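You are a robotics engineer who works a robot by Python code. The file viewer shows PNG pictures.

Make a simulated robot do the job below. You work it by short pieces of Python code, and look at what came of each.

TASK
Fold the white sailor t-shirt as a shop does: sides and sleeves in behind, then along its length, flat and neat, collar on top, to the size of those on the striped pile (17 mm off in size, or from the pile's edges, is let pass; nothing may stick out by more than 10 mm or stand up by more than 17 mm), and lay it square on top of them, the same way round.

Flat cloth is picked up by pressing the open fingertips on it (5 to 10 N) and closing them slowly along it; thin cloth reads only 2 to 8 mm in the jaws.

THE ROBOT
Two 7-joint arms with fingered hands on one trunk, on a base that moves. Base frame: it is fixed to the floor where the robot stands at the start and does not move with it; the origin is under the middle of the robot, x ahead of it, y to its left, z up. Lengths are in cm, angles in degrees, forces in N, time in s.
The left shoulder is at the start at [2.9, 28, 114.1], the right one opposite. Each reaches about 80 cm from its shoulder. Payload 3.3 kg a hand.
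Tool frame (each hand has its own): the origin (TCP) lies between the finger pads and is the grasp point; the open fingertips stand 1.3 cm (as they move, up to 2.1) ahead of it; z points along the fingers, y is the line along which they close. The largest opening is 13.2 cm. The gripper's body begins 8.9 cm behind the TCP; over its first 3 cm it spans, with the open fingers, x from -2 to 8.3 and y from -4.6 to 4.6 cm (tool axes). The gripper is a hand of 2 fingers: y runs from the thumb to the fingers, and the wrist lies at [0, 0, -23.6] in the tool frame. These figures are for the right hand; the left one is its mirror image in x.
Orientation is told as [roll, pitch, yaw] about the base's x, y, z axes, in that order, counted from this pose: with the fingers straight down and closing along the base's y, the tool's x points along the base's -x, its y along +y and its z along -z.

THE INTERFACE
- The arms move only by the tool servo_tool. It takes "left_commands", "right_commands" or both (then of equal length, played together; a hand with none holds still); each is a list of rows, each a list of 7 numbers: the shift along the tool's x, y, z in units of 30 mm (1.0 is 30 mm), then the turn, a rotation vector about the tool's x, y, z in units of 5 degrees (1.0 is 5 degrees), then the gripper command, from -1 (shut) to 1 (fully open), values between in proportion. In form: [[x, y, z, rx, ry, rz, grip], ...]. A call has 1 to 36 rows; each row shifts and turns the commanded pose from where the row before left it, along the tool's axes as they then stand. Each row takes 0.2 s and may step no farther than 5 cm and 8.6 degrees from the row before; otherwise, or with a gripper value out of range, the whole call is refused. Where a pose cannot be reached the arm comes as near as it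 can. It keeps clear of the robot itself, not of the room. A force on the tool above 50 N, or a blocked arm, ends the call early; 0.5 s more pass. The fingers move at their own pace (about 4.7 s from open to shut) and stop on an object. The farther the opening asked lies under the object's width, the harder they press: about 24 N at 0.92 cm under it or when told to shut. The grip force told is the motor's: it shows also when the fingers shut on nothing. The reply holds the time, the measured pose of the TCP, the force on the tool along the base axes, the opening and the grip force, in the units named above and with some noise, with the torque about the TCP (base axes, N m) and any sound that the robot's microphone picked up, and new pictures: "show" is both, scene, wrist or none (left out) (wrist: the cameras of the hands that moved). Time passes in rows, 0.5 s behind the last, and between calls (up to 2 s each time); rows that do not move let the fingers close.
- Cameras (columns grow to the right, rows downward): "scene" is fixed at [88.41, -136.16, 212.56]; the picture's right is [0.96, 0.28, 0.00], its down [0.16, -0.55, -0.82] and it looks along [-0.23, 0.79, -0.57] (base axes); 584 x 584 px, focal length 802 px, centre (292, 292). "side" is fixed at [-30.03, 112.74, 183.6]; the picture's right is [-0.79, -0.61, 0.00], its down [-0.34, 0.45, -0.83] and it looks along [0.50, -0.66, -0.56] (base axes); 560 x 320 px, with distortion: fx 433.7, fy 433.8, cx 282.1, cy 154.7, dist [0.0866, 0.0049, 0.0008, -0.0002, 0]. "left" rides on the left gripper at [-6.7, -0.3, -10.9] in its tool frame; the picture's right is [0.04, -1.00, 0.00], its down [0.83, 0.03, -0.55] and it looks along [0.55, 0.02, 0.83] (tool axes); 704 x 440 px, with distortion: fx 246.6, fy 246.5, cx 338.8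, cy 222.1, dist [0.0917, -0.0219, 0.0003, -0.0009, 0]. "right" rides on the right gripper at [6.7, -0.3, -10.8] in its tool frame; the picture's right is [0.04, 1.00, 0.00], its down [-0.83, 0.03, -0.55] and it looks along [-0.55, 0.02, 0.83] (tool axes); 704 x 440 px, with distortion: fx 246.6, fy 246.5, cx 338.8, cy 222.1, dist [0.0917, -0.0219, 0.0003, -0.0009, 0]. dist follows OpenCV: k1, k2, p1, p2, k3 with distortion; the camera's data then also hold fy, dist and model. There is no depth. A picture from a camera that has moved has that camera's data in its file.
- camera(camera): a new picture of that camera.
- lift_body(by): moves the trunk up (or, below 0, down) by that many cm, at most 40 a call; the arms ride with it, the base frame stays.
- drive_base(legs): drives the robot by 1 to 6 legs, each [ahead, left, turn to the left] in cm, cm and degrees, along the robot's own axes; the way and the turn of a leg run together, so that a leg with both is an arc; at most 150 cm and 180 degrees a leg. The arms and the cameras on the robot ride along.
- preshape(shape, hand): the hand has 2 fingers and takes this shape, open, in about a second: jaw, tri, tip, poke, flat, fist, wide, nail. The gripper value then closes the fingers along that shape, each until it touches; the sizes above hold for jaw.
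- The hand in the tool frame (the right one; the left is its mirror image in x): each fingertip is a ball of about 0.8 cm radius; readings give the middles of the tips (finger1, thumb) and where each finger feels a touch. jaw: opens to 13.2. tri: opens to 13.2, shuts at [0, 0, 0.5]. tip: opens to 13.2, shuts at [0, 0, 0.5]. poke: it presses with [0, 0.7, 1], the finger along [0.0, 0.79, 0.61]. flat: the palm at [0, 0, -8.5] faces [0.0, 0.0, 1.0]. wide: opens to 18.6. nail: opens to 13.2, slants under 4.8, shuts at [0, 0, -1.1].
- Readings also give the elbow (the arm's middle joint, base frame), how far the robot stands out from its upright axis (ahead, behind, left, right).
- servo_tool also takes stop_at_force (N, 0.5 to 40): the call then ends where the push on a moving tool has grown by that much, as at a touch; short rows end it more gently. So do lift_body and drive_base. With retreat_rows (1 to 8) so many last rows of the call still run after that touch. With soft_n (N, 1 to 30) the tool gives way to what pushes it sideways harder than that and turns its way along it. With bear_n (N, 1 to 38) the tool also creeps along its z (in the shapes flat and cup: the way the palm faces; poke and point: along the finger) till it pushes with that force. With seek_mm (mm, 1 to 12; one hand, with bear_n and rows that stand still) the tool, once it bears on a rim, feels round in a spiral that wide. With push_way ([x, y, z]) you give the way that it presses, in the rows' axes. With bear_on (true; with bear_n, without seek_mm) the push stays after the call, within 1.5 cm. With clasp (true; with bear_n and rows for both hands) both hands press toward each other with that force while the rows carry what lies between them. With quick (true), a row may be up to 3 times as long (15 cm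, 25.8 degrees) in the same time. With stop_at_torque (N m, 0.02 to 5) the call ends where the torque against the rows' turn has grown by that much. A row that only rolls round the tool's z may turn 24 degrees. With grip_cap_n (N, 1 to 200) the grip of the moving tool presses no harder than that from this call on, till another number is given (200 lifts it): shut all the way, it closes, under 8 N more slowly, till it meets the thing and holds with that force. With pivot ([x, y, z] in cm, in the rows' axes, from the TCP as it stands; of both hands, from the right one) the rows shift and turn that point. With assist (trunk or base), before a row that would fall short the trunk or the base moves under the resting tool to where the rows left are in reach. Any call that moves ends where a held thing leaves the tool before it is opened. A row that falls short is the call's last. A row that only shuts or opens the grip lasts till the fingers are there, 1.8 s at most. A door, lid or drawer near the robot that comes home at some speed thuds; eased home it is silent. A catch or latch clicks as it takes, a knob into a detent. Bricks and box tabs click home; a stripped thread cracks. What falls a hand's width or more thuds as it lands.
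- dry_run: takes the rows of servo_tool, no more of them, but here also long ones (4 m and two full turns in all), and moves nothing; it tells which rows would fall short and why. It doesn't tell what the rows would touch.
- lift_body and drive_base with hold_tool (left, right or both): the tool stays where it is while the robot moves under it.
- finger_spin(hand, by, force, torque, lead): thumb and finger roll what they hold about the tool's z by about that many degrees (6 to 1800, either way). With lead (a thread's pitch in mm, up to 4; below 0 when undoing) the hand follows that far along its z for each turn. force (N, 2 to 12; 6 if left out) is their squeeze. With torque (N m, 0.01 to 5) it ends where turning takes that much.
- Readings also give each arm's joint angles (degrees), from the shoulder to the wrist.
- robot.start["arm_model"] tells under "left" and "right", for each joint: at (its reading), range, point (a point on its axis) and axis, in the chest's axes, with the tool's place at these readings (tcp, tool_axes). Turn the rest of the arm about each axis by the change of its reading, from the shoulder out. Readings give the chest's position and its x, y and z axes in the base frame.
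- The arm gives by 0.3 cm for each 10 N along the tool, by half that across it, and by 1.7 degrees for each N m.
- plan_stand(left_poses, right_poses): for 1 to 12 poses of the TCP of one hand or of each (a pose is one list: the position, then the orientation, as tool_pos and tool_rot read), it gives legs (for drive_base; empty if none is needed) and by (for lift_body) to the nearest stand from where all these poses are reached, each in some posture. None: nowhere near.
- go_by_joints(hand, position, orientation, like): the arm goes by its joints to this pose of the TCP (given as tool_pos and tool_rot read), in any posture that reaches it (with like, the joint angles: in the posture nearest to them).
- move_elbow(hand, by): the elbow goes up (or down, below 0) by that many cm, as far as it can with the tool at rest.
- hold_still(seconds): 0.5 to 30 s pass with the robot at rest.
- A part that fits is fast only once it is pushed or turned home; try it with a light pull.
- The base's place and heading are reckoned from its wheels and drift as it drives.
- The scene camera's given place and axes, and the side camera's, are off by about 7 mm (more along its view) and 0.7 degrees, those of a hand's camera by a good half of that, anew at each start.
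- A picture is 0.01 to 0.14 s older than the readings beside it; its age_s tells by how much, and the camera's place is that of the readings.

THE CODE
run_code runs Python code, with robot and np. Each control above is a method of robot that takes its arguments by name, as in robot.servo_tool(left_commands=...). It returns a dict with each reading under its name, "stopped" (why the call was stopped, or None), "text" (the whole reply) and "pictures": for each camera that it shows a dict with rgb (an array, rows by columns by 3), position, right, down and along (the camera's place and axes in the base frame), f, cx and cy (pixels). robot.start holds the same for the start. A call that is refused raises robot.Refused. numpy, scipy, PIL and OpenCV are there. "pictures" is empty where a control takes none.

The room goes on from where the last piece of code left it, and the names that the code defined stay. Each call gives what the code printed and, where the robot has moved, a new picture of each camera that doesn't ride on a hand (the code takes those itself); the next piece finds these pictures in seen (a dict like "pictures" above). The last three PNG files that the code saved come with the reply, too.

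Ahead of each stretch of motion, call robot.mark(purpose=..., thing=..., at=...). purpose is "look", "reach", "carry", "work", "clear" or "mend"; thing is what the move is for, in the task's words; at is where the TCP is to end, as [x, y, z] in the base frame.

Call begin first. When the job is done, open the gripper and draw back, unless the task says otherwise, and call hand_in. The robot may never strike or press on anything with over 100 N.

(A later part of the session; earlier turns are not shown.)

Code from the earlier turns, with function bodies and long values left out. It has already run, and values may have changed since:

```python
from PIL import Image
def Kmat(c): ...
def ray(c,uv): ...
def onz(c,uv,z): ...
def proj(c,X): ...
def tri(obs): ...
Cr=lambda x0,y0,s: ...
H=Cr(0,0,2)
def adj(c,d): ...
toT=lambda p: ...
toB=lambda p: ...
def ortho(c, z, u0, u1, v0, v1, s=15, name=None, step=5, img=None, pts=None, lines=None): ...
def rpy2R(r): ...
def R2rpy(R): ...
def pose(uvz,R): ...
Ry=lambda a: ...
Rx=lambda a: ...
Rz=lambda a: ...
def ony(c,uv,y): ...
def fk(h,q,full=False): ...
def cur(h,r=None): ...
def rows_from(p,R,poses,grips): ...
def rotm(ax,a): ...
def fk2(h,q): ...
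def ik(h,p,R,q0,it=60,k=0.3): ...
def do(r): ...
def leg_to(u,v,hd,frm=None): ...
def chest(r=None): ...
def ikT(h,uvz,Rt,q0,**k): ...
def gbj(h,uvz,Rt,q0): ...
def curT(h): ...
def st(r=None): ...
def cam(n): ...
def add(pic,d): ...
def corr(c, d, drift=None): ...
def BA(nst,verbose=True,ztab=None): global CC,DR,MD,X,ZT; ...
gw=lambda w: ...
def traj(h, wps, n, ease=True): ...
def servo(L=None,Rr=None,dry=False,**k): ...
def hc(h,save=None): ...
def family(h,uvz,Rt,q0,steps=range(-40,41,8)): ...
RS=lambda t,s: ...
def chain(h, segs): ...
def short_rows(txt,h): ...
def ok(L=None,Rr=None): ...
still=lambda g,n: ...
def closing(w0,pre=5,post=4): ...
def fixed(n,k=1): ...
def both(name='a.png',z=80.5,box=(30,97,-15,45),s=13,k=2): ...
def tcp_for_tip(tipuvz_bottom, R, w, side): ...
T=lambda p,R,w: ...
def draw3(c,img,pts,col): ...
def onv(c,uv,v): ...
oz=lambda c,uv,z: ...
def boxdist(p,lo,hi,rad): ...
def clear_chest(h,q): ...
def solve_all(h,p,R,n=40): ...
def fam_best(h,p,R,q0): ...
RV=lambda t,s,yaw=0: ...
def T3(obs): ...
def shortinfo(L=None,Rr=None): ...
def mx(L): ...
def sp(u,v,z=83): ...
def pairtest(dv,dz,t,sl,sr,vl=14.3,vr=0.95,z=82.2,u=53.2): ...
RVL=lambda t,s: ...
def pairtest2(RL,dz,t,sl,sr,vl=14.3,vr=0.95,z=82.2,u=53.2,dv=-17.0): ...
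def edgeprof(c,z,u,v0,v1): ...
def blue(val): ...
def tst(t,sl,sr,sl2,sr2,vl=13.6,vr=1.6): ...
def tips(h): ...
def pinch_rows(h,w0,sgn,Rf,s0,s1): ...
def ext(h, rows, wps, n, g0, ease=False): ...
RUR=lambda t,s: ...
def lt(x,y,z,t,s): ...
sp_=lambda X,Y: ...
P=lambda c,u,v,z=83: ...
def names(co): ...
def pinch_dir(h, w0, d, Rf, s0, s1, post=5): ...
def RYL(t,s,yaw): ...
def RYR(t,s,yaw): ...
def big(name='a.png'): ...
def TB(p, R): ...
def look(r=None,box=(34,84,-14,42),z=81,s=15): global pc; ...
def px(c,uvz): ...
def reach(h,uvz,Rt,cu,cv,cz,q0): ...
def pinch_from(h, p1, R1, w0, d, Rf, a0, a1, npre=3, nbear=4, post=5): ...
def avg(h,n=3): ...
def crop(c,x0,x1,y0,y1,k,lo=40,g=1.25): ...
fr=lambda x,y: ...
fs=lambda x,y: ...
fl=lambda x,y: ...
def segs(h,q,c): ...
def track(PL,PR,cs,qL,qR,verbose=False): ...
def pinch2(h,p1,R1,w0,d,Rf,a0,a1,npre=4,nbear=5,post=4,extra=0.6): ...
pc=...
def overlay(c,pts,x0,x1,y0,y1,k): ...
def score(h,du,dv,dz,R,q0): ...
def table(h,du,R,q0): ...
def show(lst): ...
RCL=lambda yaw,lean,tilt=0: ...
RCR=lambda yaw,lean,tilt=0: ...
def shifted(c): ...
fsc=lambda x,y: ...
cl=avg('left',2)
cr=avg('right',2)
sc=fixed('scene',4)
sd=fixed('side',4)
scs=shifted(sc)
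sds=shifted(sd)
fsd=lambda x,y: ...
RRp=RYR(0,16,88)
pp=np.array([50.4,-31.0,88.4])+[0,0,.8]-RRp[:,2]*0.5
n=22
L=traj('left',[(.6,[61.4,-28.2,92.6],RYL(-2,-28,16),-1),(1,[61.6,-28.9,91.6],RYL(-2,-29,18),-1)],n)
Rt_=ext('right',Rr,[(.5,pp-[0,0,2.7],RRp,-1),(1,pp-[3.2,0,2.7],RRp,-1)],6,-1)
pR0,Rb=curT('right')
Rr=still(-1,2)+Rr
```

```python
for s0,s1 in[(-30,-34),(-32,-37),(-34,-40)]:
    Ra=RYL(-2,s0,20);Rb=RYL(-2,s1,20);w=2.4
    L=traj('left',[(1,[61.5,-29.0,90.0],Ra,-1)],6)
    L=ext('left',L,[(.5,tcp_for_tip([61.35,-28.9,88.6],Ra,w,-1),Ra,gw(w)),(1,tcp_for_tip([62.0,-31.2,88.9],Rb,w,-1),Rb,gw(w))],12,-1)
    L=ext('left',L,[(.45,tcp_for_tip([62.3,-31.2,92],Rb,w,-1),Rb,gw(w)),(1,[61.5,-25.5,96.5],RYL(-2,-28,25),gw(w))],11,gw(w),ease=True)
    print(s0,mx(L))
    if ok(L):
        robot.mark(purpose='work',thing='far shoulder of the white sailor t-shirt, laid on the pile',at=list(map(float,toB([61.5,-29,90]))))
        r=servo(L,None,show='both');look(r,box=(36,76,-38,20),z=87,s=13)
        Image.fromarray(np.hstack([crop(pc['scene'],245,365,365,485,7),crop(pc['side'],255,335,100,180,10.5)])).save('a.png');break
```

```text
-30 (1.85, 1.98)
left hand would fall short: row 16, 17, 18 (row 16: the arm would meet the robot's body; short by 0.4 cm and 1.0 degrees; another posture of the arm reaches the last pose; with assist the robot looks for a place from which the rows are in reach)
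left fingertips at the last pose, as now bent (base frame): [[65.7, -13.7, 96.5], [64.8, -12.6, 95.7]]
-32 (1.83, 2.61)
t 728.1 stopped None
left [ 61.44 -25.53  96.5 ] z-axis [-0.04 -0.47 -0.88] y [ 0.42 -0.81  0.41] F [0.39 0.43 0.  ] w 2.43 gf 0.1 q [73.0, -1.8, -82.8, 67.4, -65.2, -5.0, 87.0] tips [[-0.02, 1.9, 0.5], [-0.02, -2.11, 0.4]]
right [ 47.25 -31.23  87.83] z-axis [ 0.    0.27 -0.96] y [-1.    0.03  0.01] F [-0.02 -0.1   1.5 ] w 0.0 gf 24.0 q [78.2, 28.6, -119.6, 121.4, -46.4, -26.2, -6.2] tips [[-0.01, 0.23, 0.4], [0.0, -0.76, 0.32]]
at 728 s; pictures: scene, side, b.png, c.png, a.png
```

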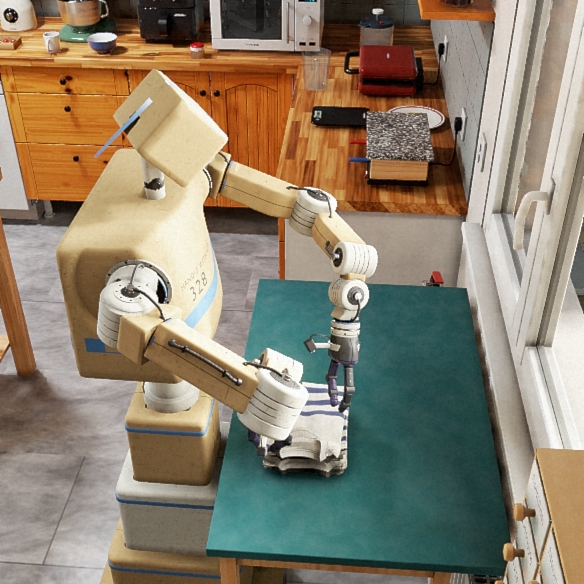

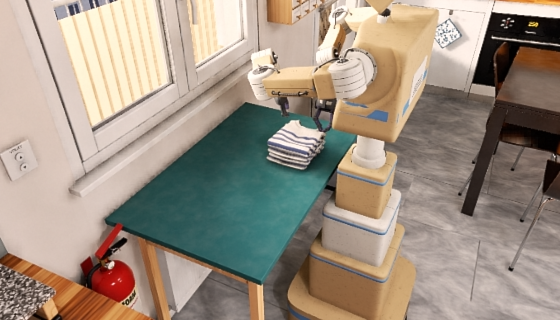

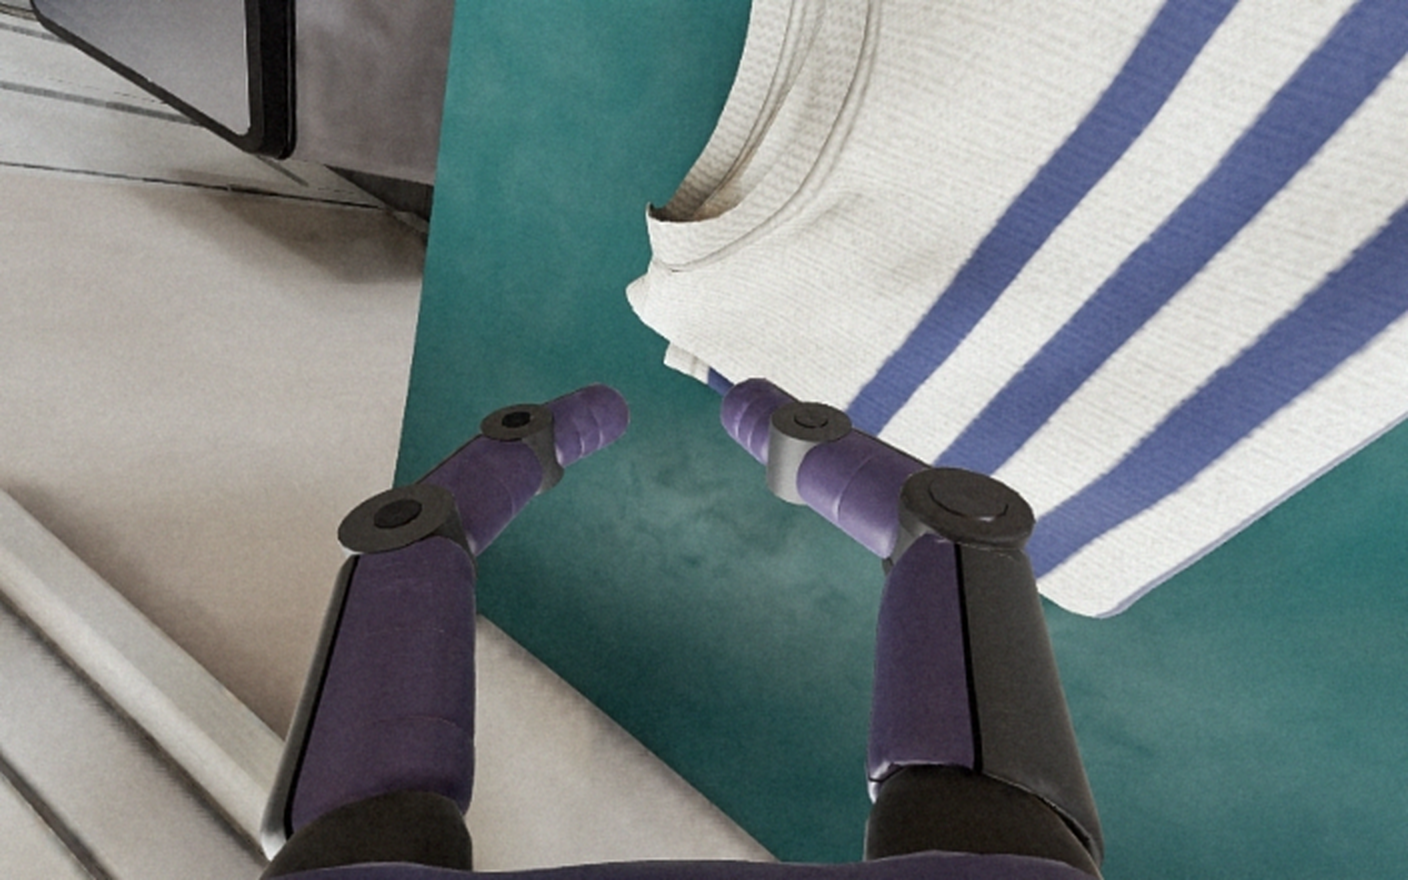

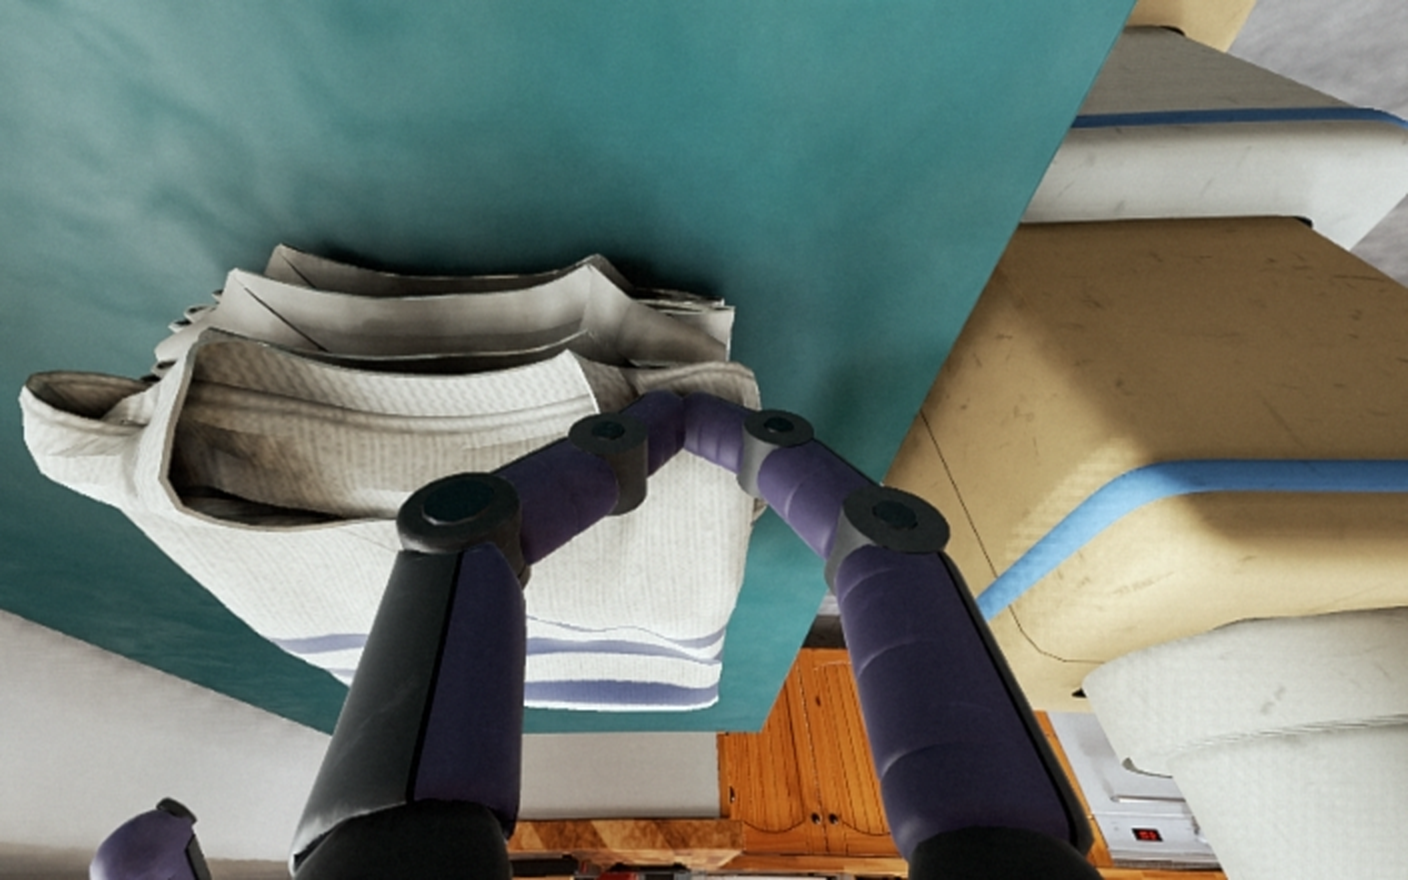

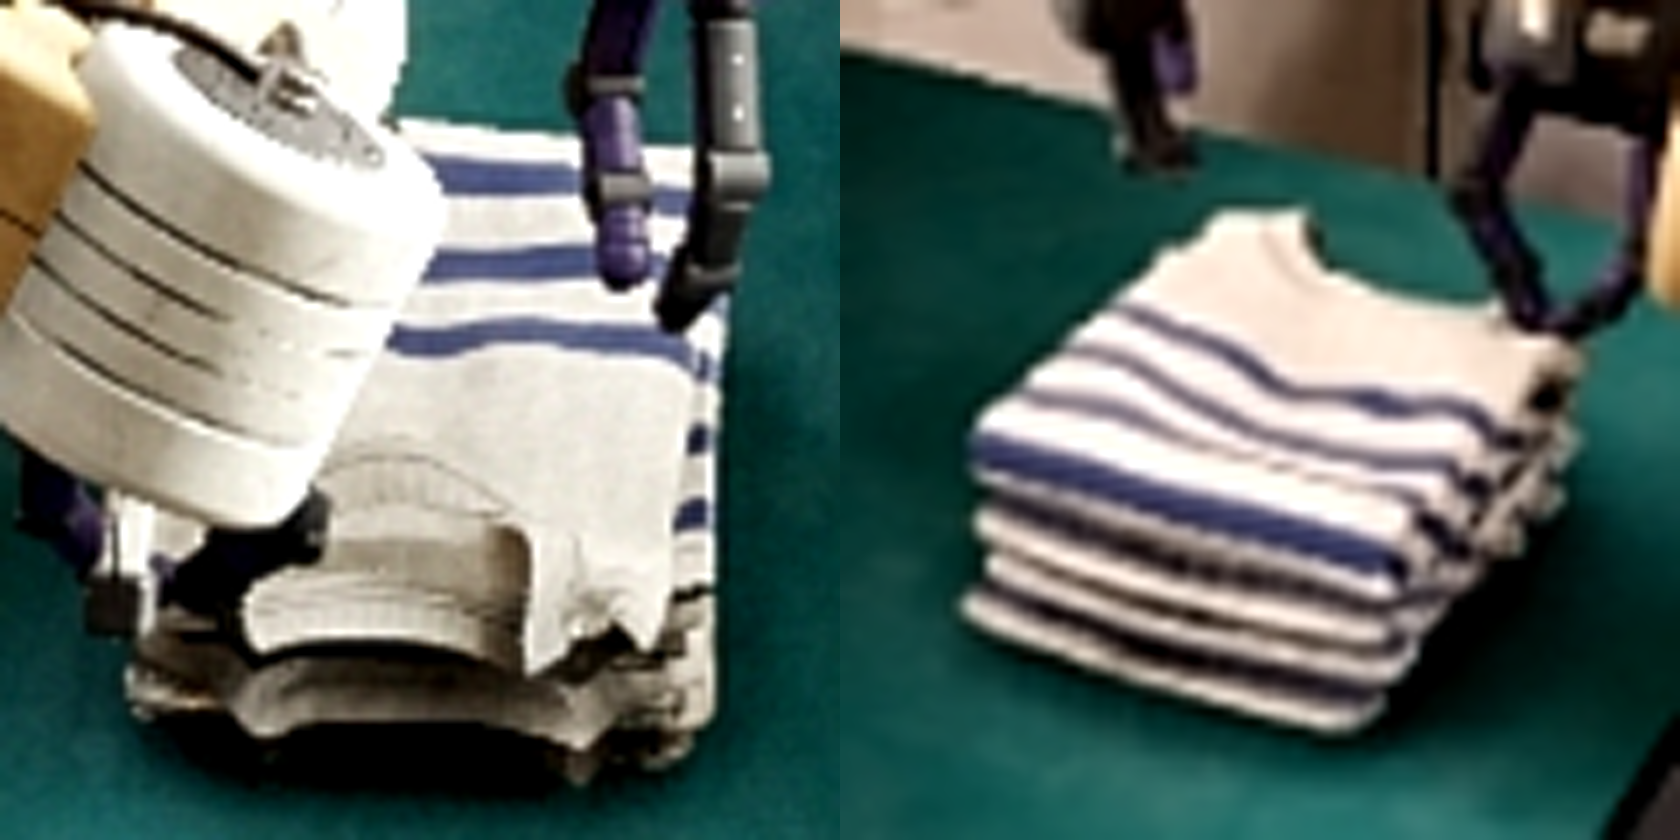

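```python
pR0,Rb=curT('right')
Rr=traj('right',[(.4,pR0+[-.1,-.3,2.6],Rb,-1),(1,[47,-31,97],RYR(4,14,88),gw(5.5))],12)
for i,x in enumerate(Rr): x[6]=-1 if i<3 else gw(5.5)
if ok(None,Rr):
    robot.mark(purpose='clear',thing='white sailor t-shirt',at=list(map(float,toB([47,-31,97]))))
    r=servo(None,Rr)
cl=avg('left',3);cr=avg('right',3);sc=fixed('scene',4);sd=fixed('side',4);scs=shifted(sc);sds=shifted(sd)
Image.fromarray(np.hstack([crop(sc,245,365,365,485,7),crop(sd,255,335,100,180,10.5)])).save('a.png')
Image.fromarray(cl['rgb']).resize((1408,880),Image.LANCZOS).save('b.png');Image.fromarray(cr['rgb']).resize((1408,880),Image.LANCZOS).save('c.png')
```

```text
t 731.0 stopped None
left [ 61.46 -25.54  96.47] z-axis [-0.04 -0.47 -0.88] y [ 0.42 -0.81  0.41] F [0.55 0.2  0.2 ] w 2.43 gf 0.0 q [73.0, -1.9, -82.9, 67.2, -65.1, -5.0, 86.9] tips [[-0.02, 1.9, 0.5], [-0.02, -2.11, 0.4]]
right [ 46.99 -31.04  96.9 ] z-axis [ 0.07  0.24 -0.97] y [-1.    0.05 -0.06] F [-0.02 -0.1  -0.2 ] w 5.43 gf 0.1 q [93.5, 24.3, -113.8, 138.5, -60.2, -23.5, 19.8] tips [[-0.04, 3.52, 0.59], [0.01, -3.56, 0.5]]
at 731 s; pictures: scene, side, a.png, b.png, c.png
```

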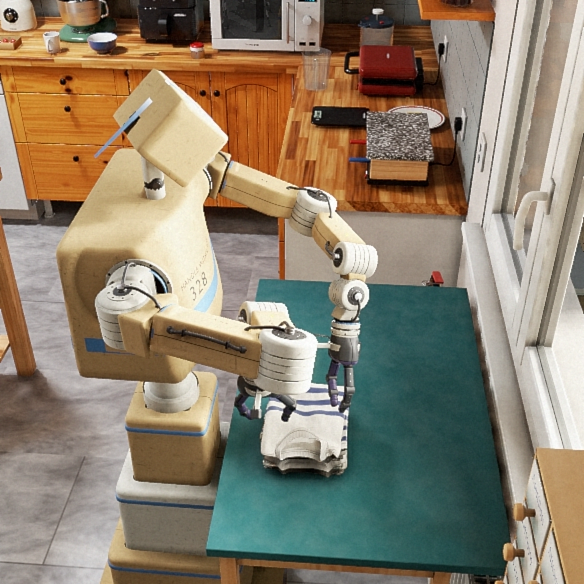

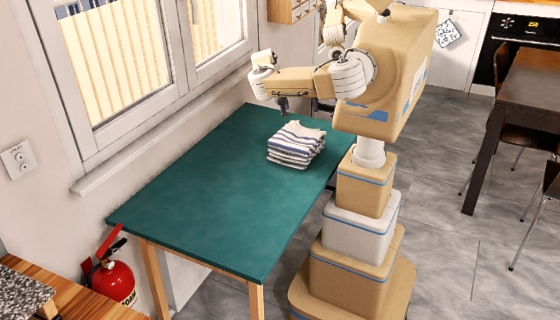

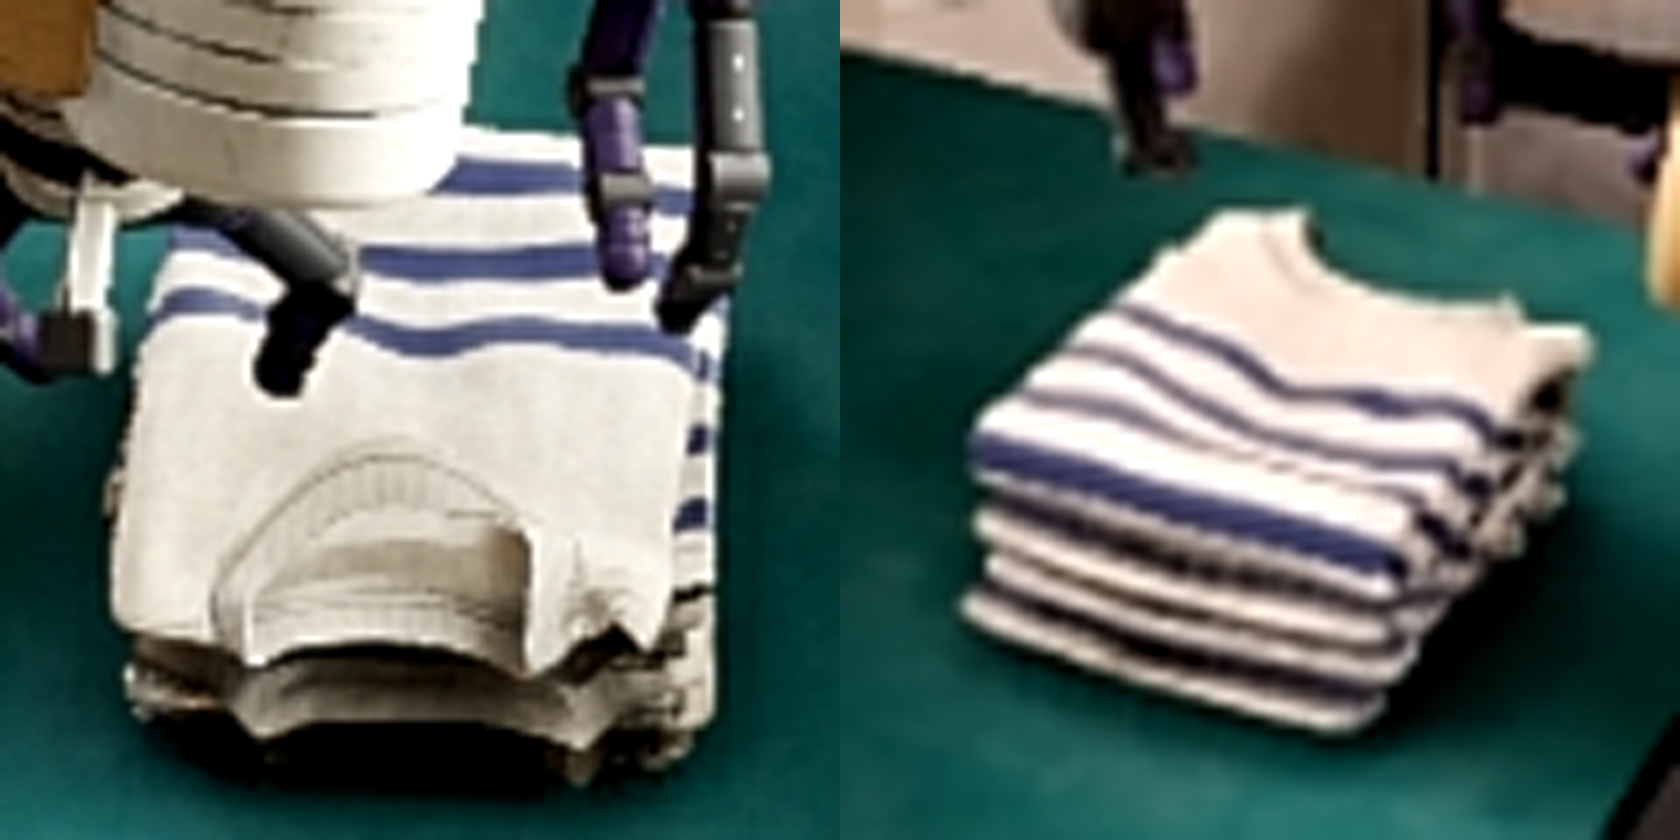

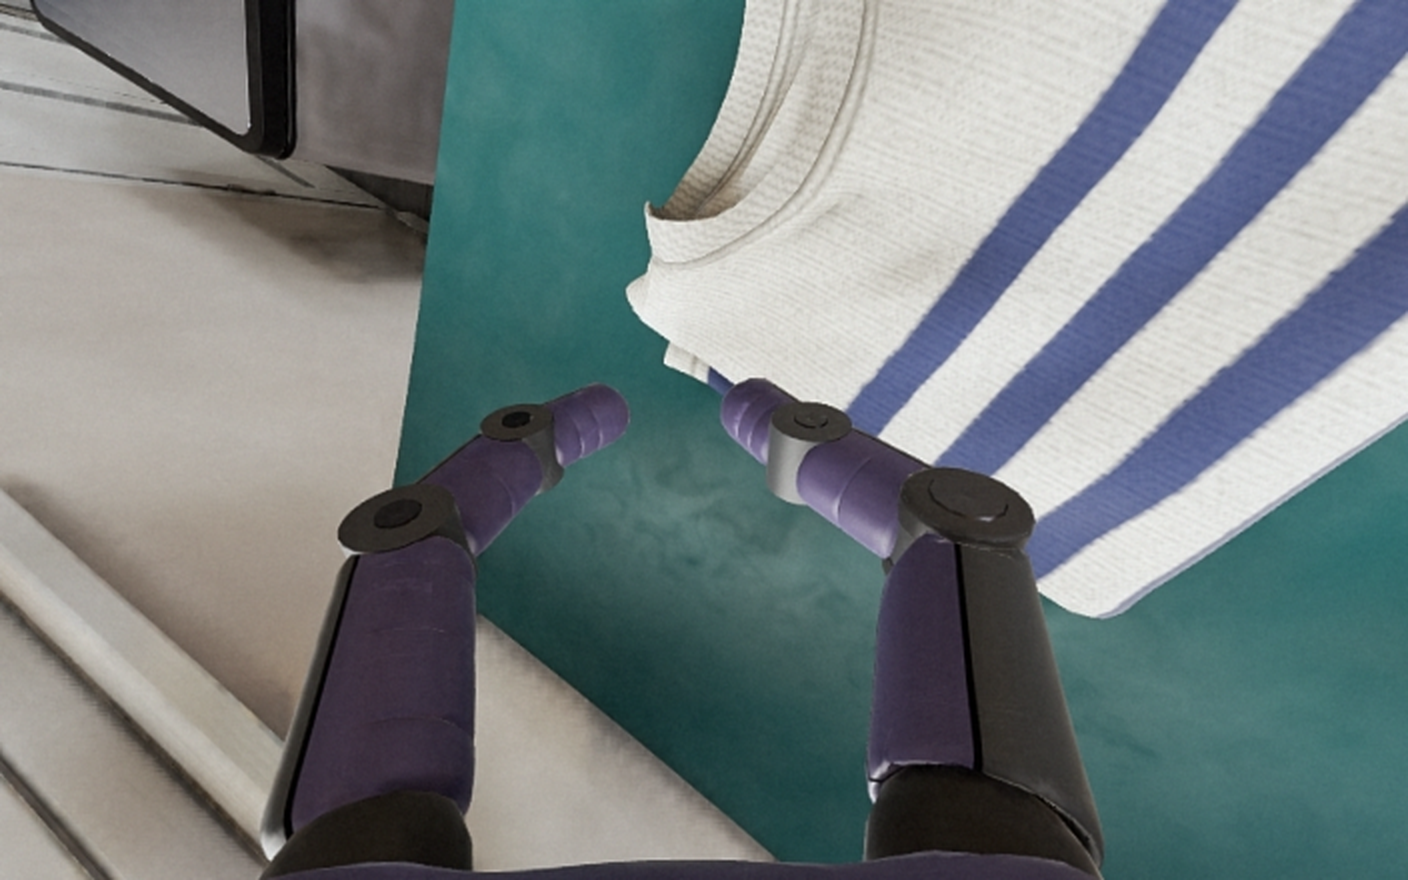

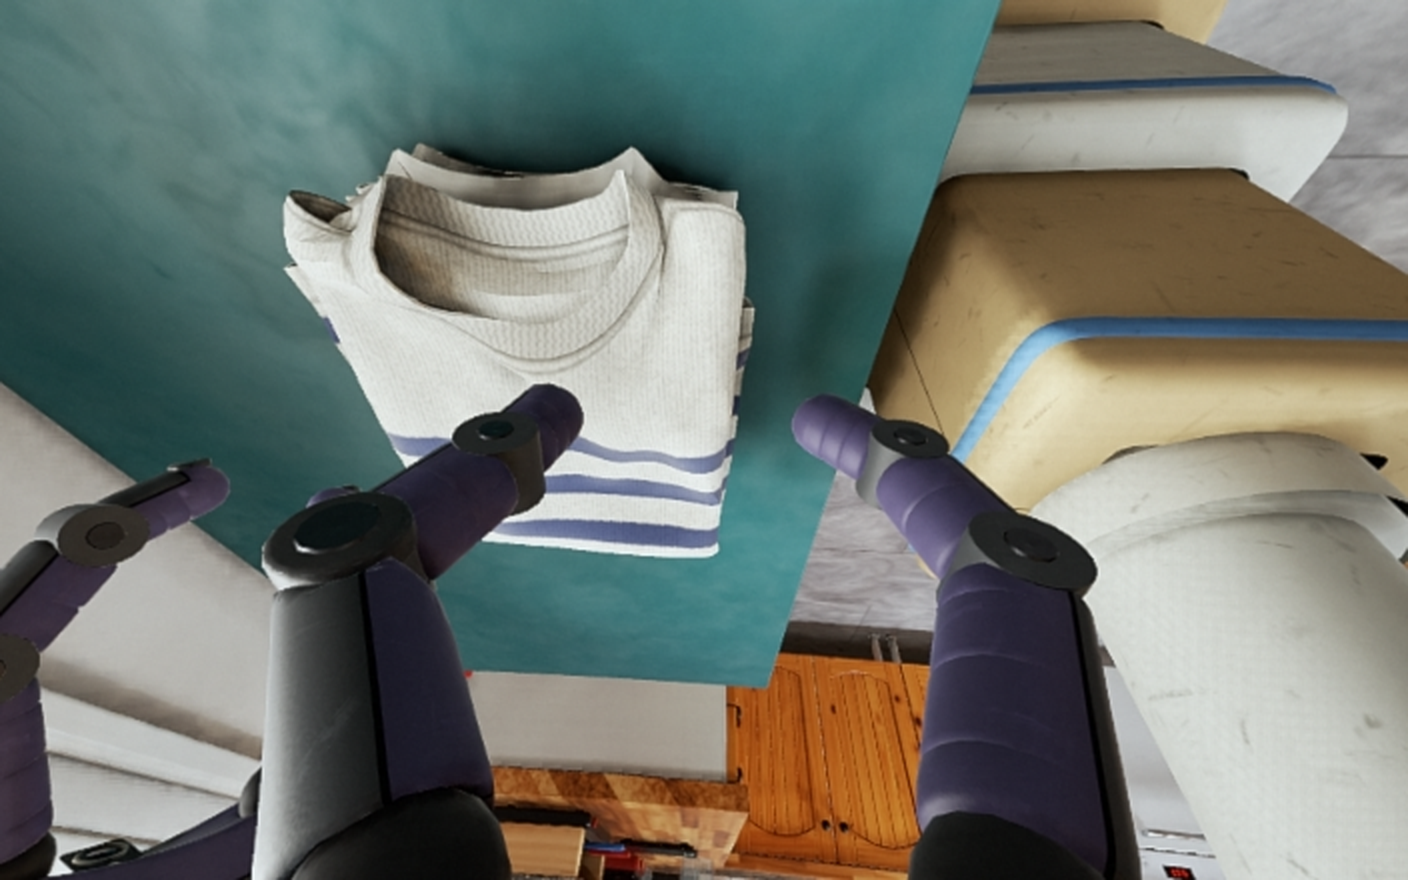

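```python
def tr(n_,*obs):
    X_,e=T3(list(obs));print('%-18s'%n_,X_,np.round(e,2))
tr('far corner',(cr,H(286,197)),(cl,H(626,291)),(scs,fsc(652,648)))
tr('far collar tip',(cr,H(386,175)),(cl,H(647,203)),(scs,fsc(533,675)))
tr('far band high',(cr,H(378,275)),(scs,fsc(528,530)))
tr('near collar tip',(cr,H(621,170)),(scs,fsc(255,665)))
tr('near corner',(cr,H(738,212)),(scs,fsc(118,625)))
tr('front band mid',(cr,H(540,370)),(scs,fsc(390,455)))
tr('front band edge',(cr,H(530,322)),(scs,fsc(390,508)))
tr('hem far corner',(cr,H(285,266)),(cl,H(665,360)))
tr('stripe3 far',(cr,H(387,435)),(scs,fsc(692,372)),(cl,H(835,412)))
tr('stripe3 near',(cr,H(728,452)),(scs,fsc(148,330)))
tr('fold near',(cr,H(716,553)),(sds,fsd(1403,535)))
tr('fold far',(cl,H(1098,617)),(sds,fsd(972,432)))
tr('pile2 near collar',(cr,H(632,147)),(scs,fsc(268,738)))
tr('pile2 far collar',(cr,H(396,149)),(scs,fsc(580,748)))
ims=[np.hstack([ortho(c,z,42,66,-36,-8,17,step=2) for c in(cl,cr,scs,sds)]) for z in(88.6,89.6,90.6)]
Image.fromarray(np.vstack(ims)).save('a.png')
Image.fromarray(crop(cr,130,390,60,290,5.5)).save('b.png')
```

```text
far corner         [ 61.79 -32.49  87.73] [0.09 0.11 0.18]
far collar tip     [ 58.3  -33.22  87.06] [0.12 0.17 0.22]
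far band high      [ 57.73 -31.33  90.9 ] [0.12 0.12]
near collar tip    [ 49.84 -33.67  87.14] [0.07 0.07]
near corner        [ 45.63 -32.35  87.08] [0.13 0.13]
front band mid     [ 53.42 -27.2   89.96] [0.17 0.17]
front band edge    [ 53.55 -29.04  89.44] [0.09 0.09]
hem far corner     [ 63.77 -29.63  87.5 ] [0.01 0.01]
stripe3 far        [ 62.06 -22.16  89.27] [0.36 0.5  0.68]
stripe3 near       [ 45.46 -22.89  90.31] [0.03 0.03]
fold near          [ 45.51 -12.21  89.44] [0.02 0.02]
fold far           [ 63.08 -11.77  89.25] [0.14 0.14]
pile2 near collar  [ 50.09 -33.14  83.34] [0.02 0.02]
pile2 far collar   [ 59.66 -32.82  83.48] [0.08 0.08]
at 731 s; pictures: a.png, b.png
```

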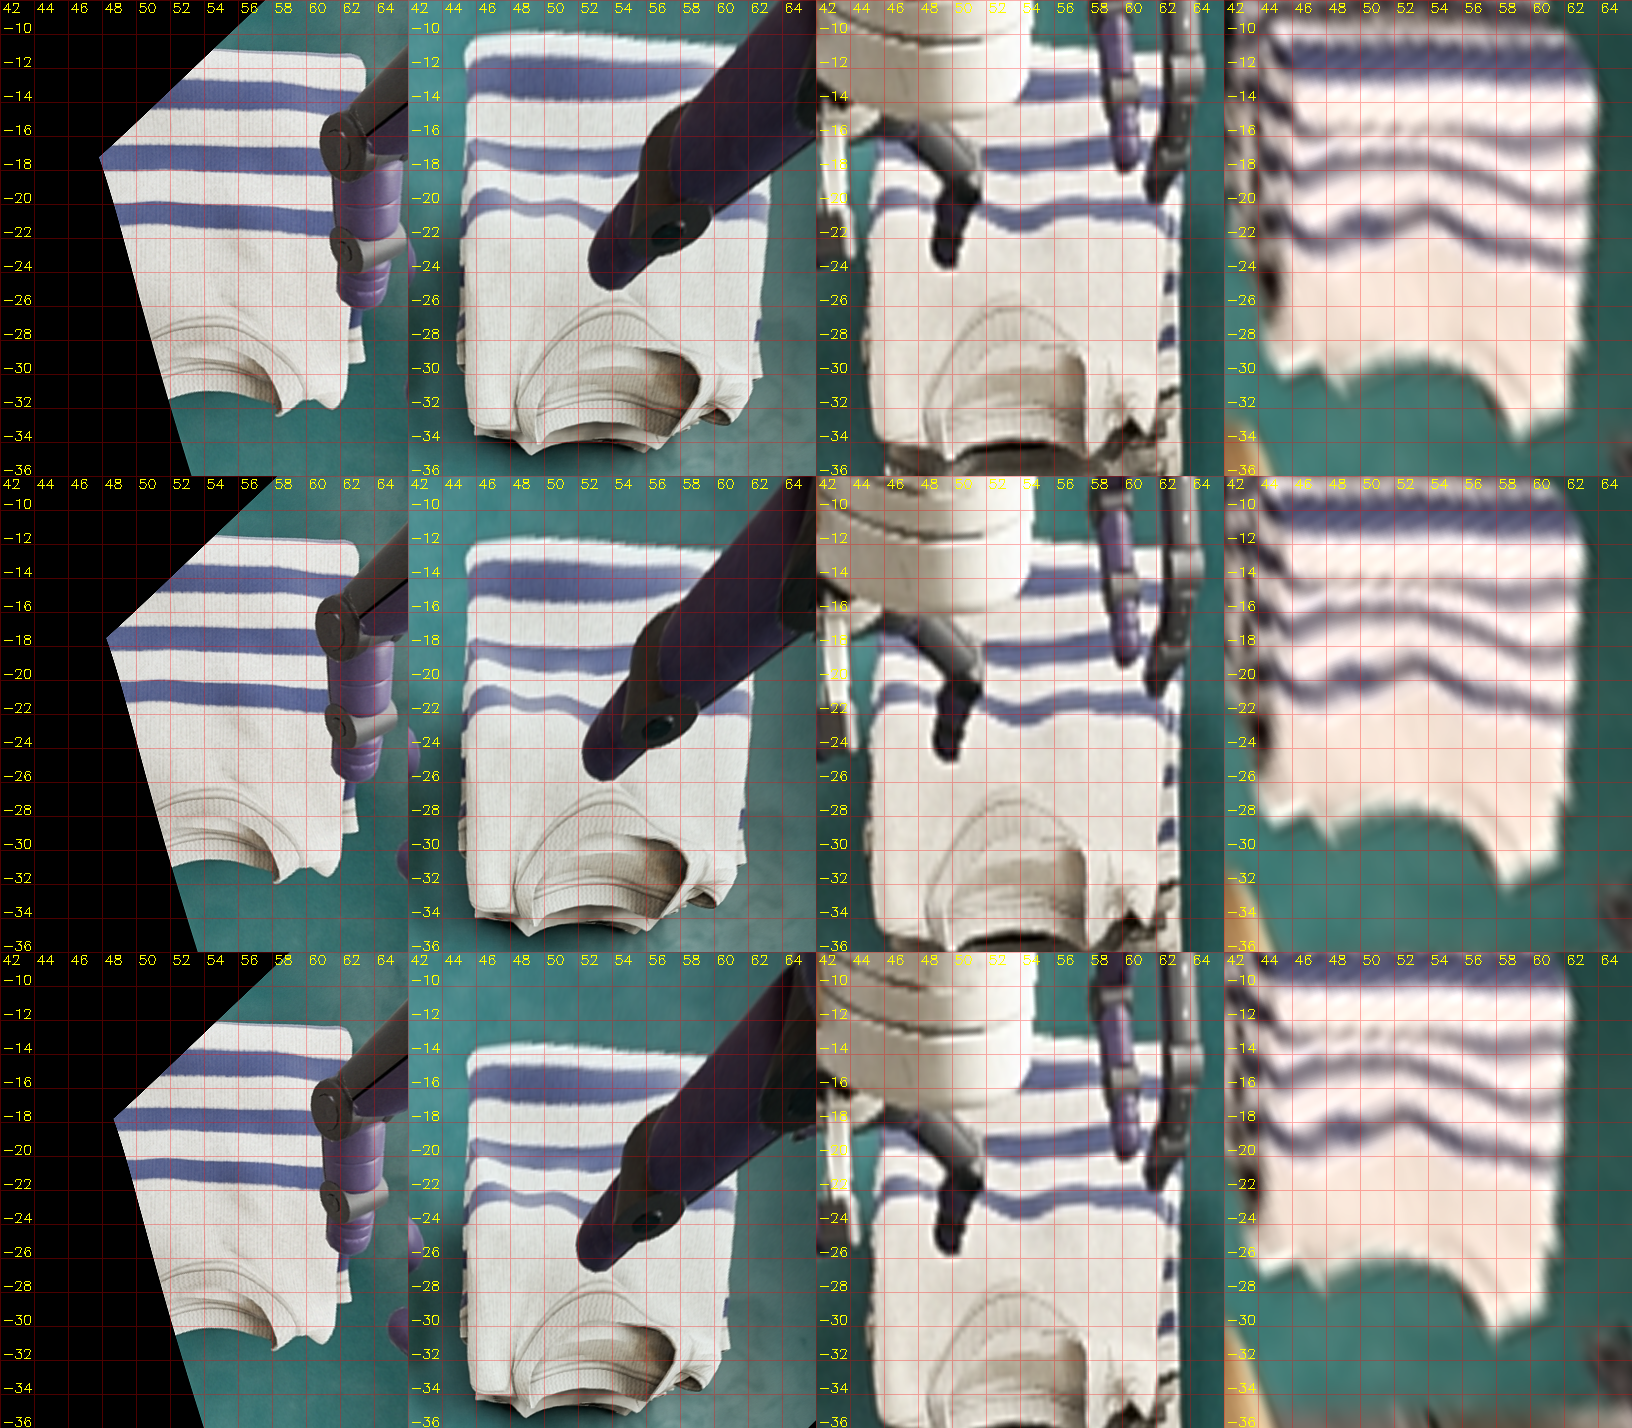

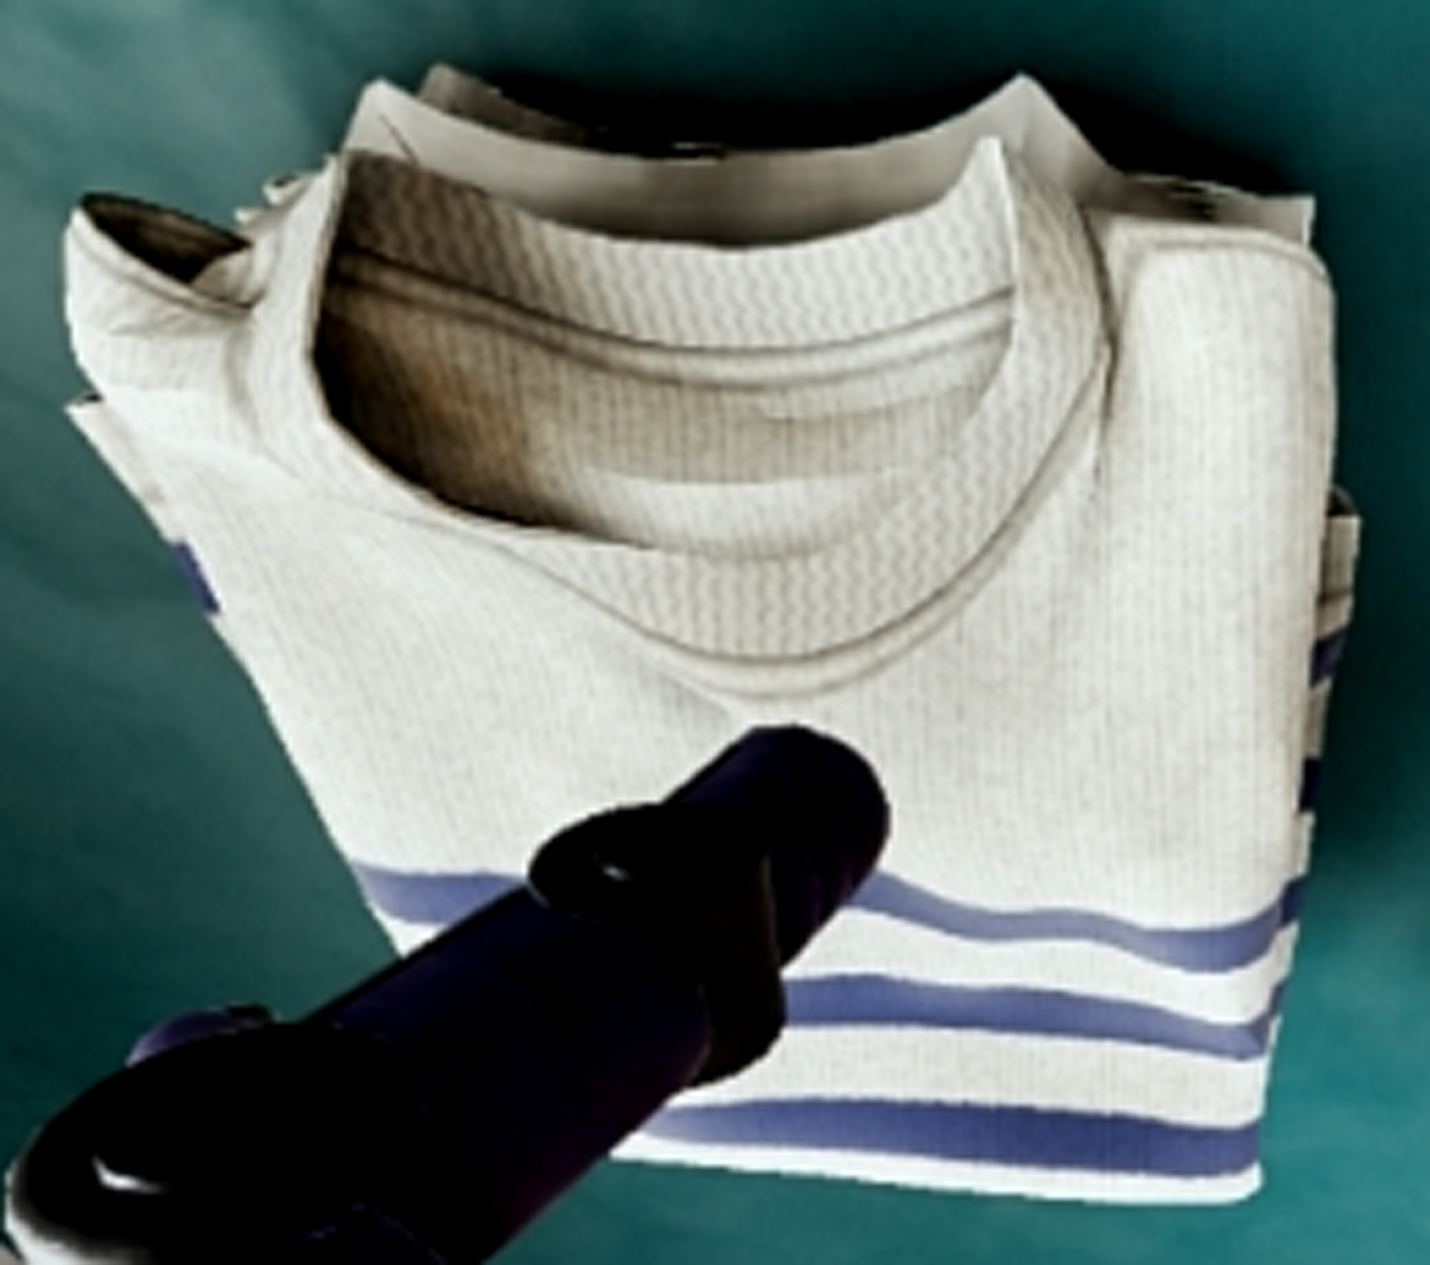

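```python
RRp=RYR(0,16,88)
pp=np.array([60.2,-31.3,89.2])+[0,0,.8]-RRp[:,2]*0.5
n=27
L=traj('left',[(.35,[60.5,-14,99],RYL(-1,-28,-12),gw(6)),(1,[55,4,97],RYL(0,-25,-88),1)],n)
Rr=traj('right',[(.3,[49,-31.5,96.5],RYR(3,15,88),-1),(.75,pp+[-.8,0,3],RRp,-1),(1,pp,RRp,-1)],n)
print(mx(L),mx(Rr),pp)
Rt_=ext('right',Rr,[(.5,pp-[0,0,2.8],RRp,-1),(1,pp-[-1.6,0,2.8],RRp,-1)],6,-1)
if mx(L)[1]<8.55 and ok(L+still(1,6),Rt_):
    robot.mark(purpose='work',thing='far shoulder and collar of the white sailor t-shirt, drawn flat',at=list(map(float,toB(pp-[-1.4,0,2.4]))))
    r=servo(L,Rr)
    Rr=traj('right',[(1,pp-[0,0,2.8],RRp,-1)],14,ease=False)
    r=servo(None,Rr,stop_at_force=1.5,show='both');print(tips('right'))
    look(r,box=(36,76,-38,20),z=87,s=13)
    Image.fromarray(np.hstack([crop(pc['scene'],245,365,365,485,7),crop(pc['side'],255,335,100,180,10.5)])).save('a.png')
```

```text
(1.78, 6.7) (1.86, 0.56) [ 60.2  -31.44  90.48]
t 737.5 stopped None
left [54.98  4.01 97.  ] z-axis [ 0.   -0.42 -0.91] y [-1.   -0.03  0.01] F [-1.29  0.67 -0.4 ] w 13.11 gf 0.0 q [78.2, 56.0, -93.5, 117.4, -59.4, 0.5, -29.8] tips [[-0.1, 7.33, 0.51], [-0.02, -7.46, 0.44]]
right [ 60.13 -31.39  90.55] z-axis [ 0.    0.27 -0.96] y [-1.    0.03  0.01] F [-0.2   0.04 -0.1 ] w 0.0 gf 24.9 q [85.6, 25.8, -114.8, 96.8, -48.7, -2.1, -18.7] tips [[-0.1, 0.53, 0.46], [-0.03, -0.45, 0.25]]
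t 740.8 stopped stopped in row 14 (right hand): the force on the tool changed by as much as was asked; the commanded pose now lies on the row's line, as far along as the tool got
left [54.99  4.01 97.  ] z-axis [ 0.   -0.42 -0.91] y [-1.   -0.04  0.01] F [-1.63  1.04 -0.4 ] w 13.11 gf 0.0 q [78.2, 56.0, -93.5, 117.4, -59.4, 0.5, -29.8] tips [[-0.1, 7.33, 0.51], [-0.02, -7.46, 0.44]]
right [ 60.25 -31.38  88.09] z-axis [-0.    0.28 -0.96] y [-1.    0.03  0.01] F [-0.04 -0.2   1.8 ] w 0.0 gf 23.5 q [83.0, 24.4, -117.5, 92.8, -44.6, -1.9, -21.2] tips [[0.02, 0.54, 0.42], [-0.03, -0.45, 0.25]]
[array([ 59.71, -31.27,  87.69]), array([ 60.7 , -31.3 ,  87.85])]
at 741 s; pictures: scene, side, b.png, c.png, a.png
```

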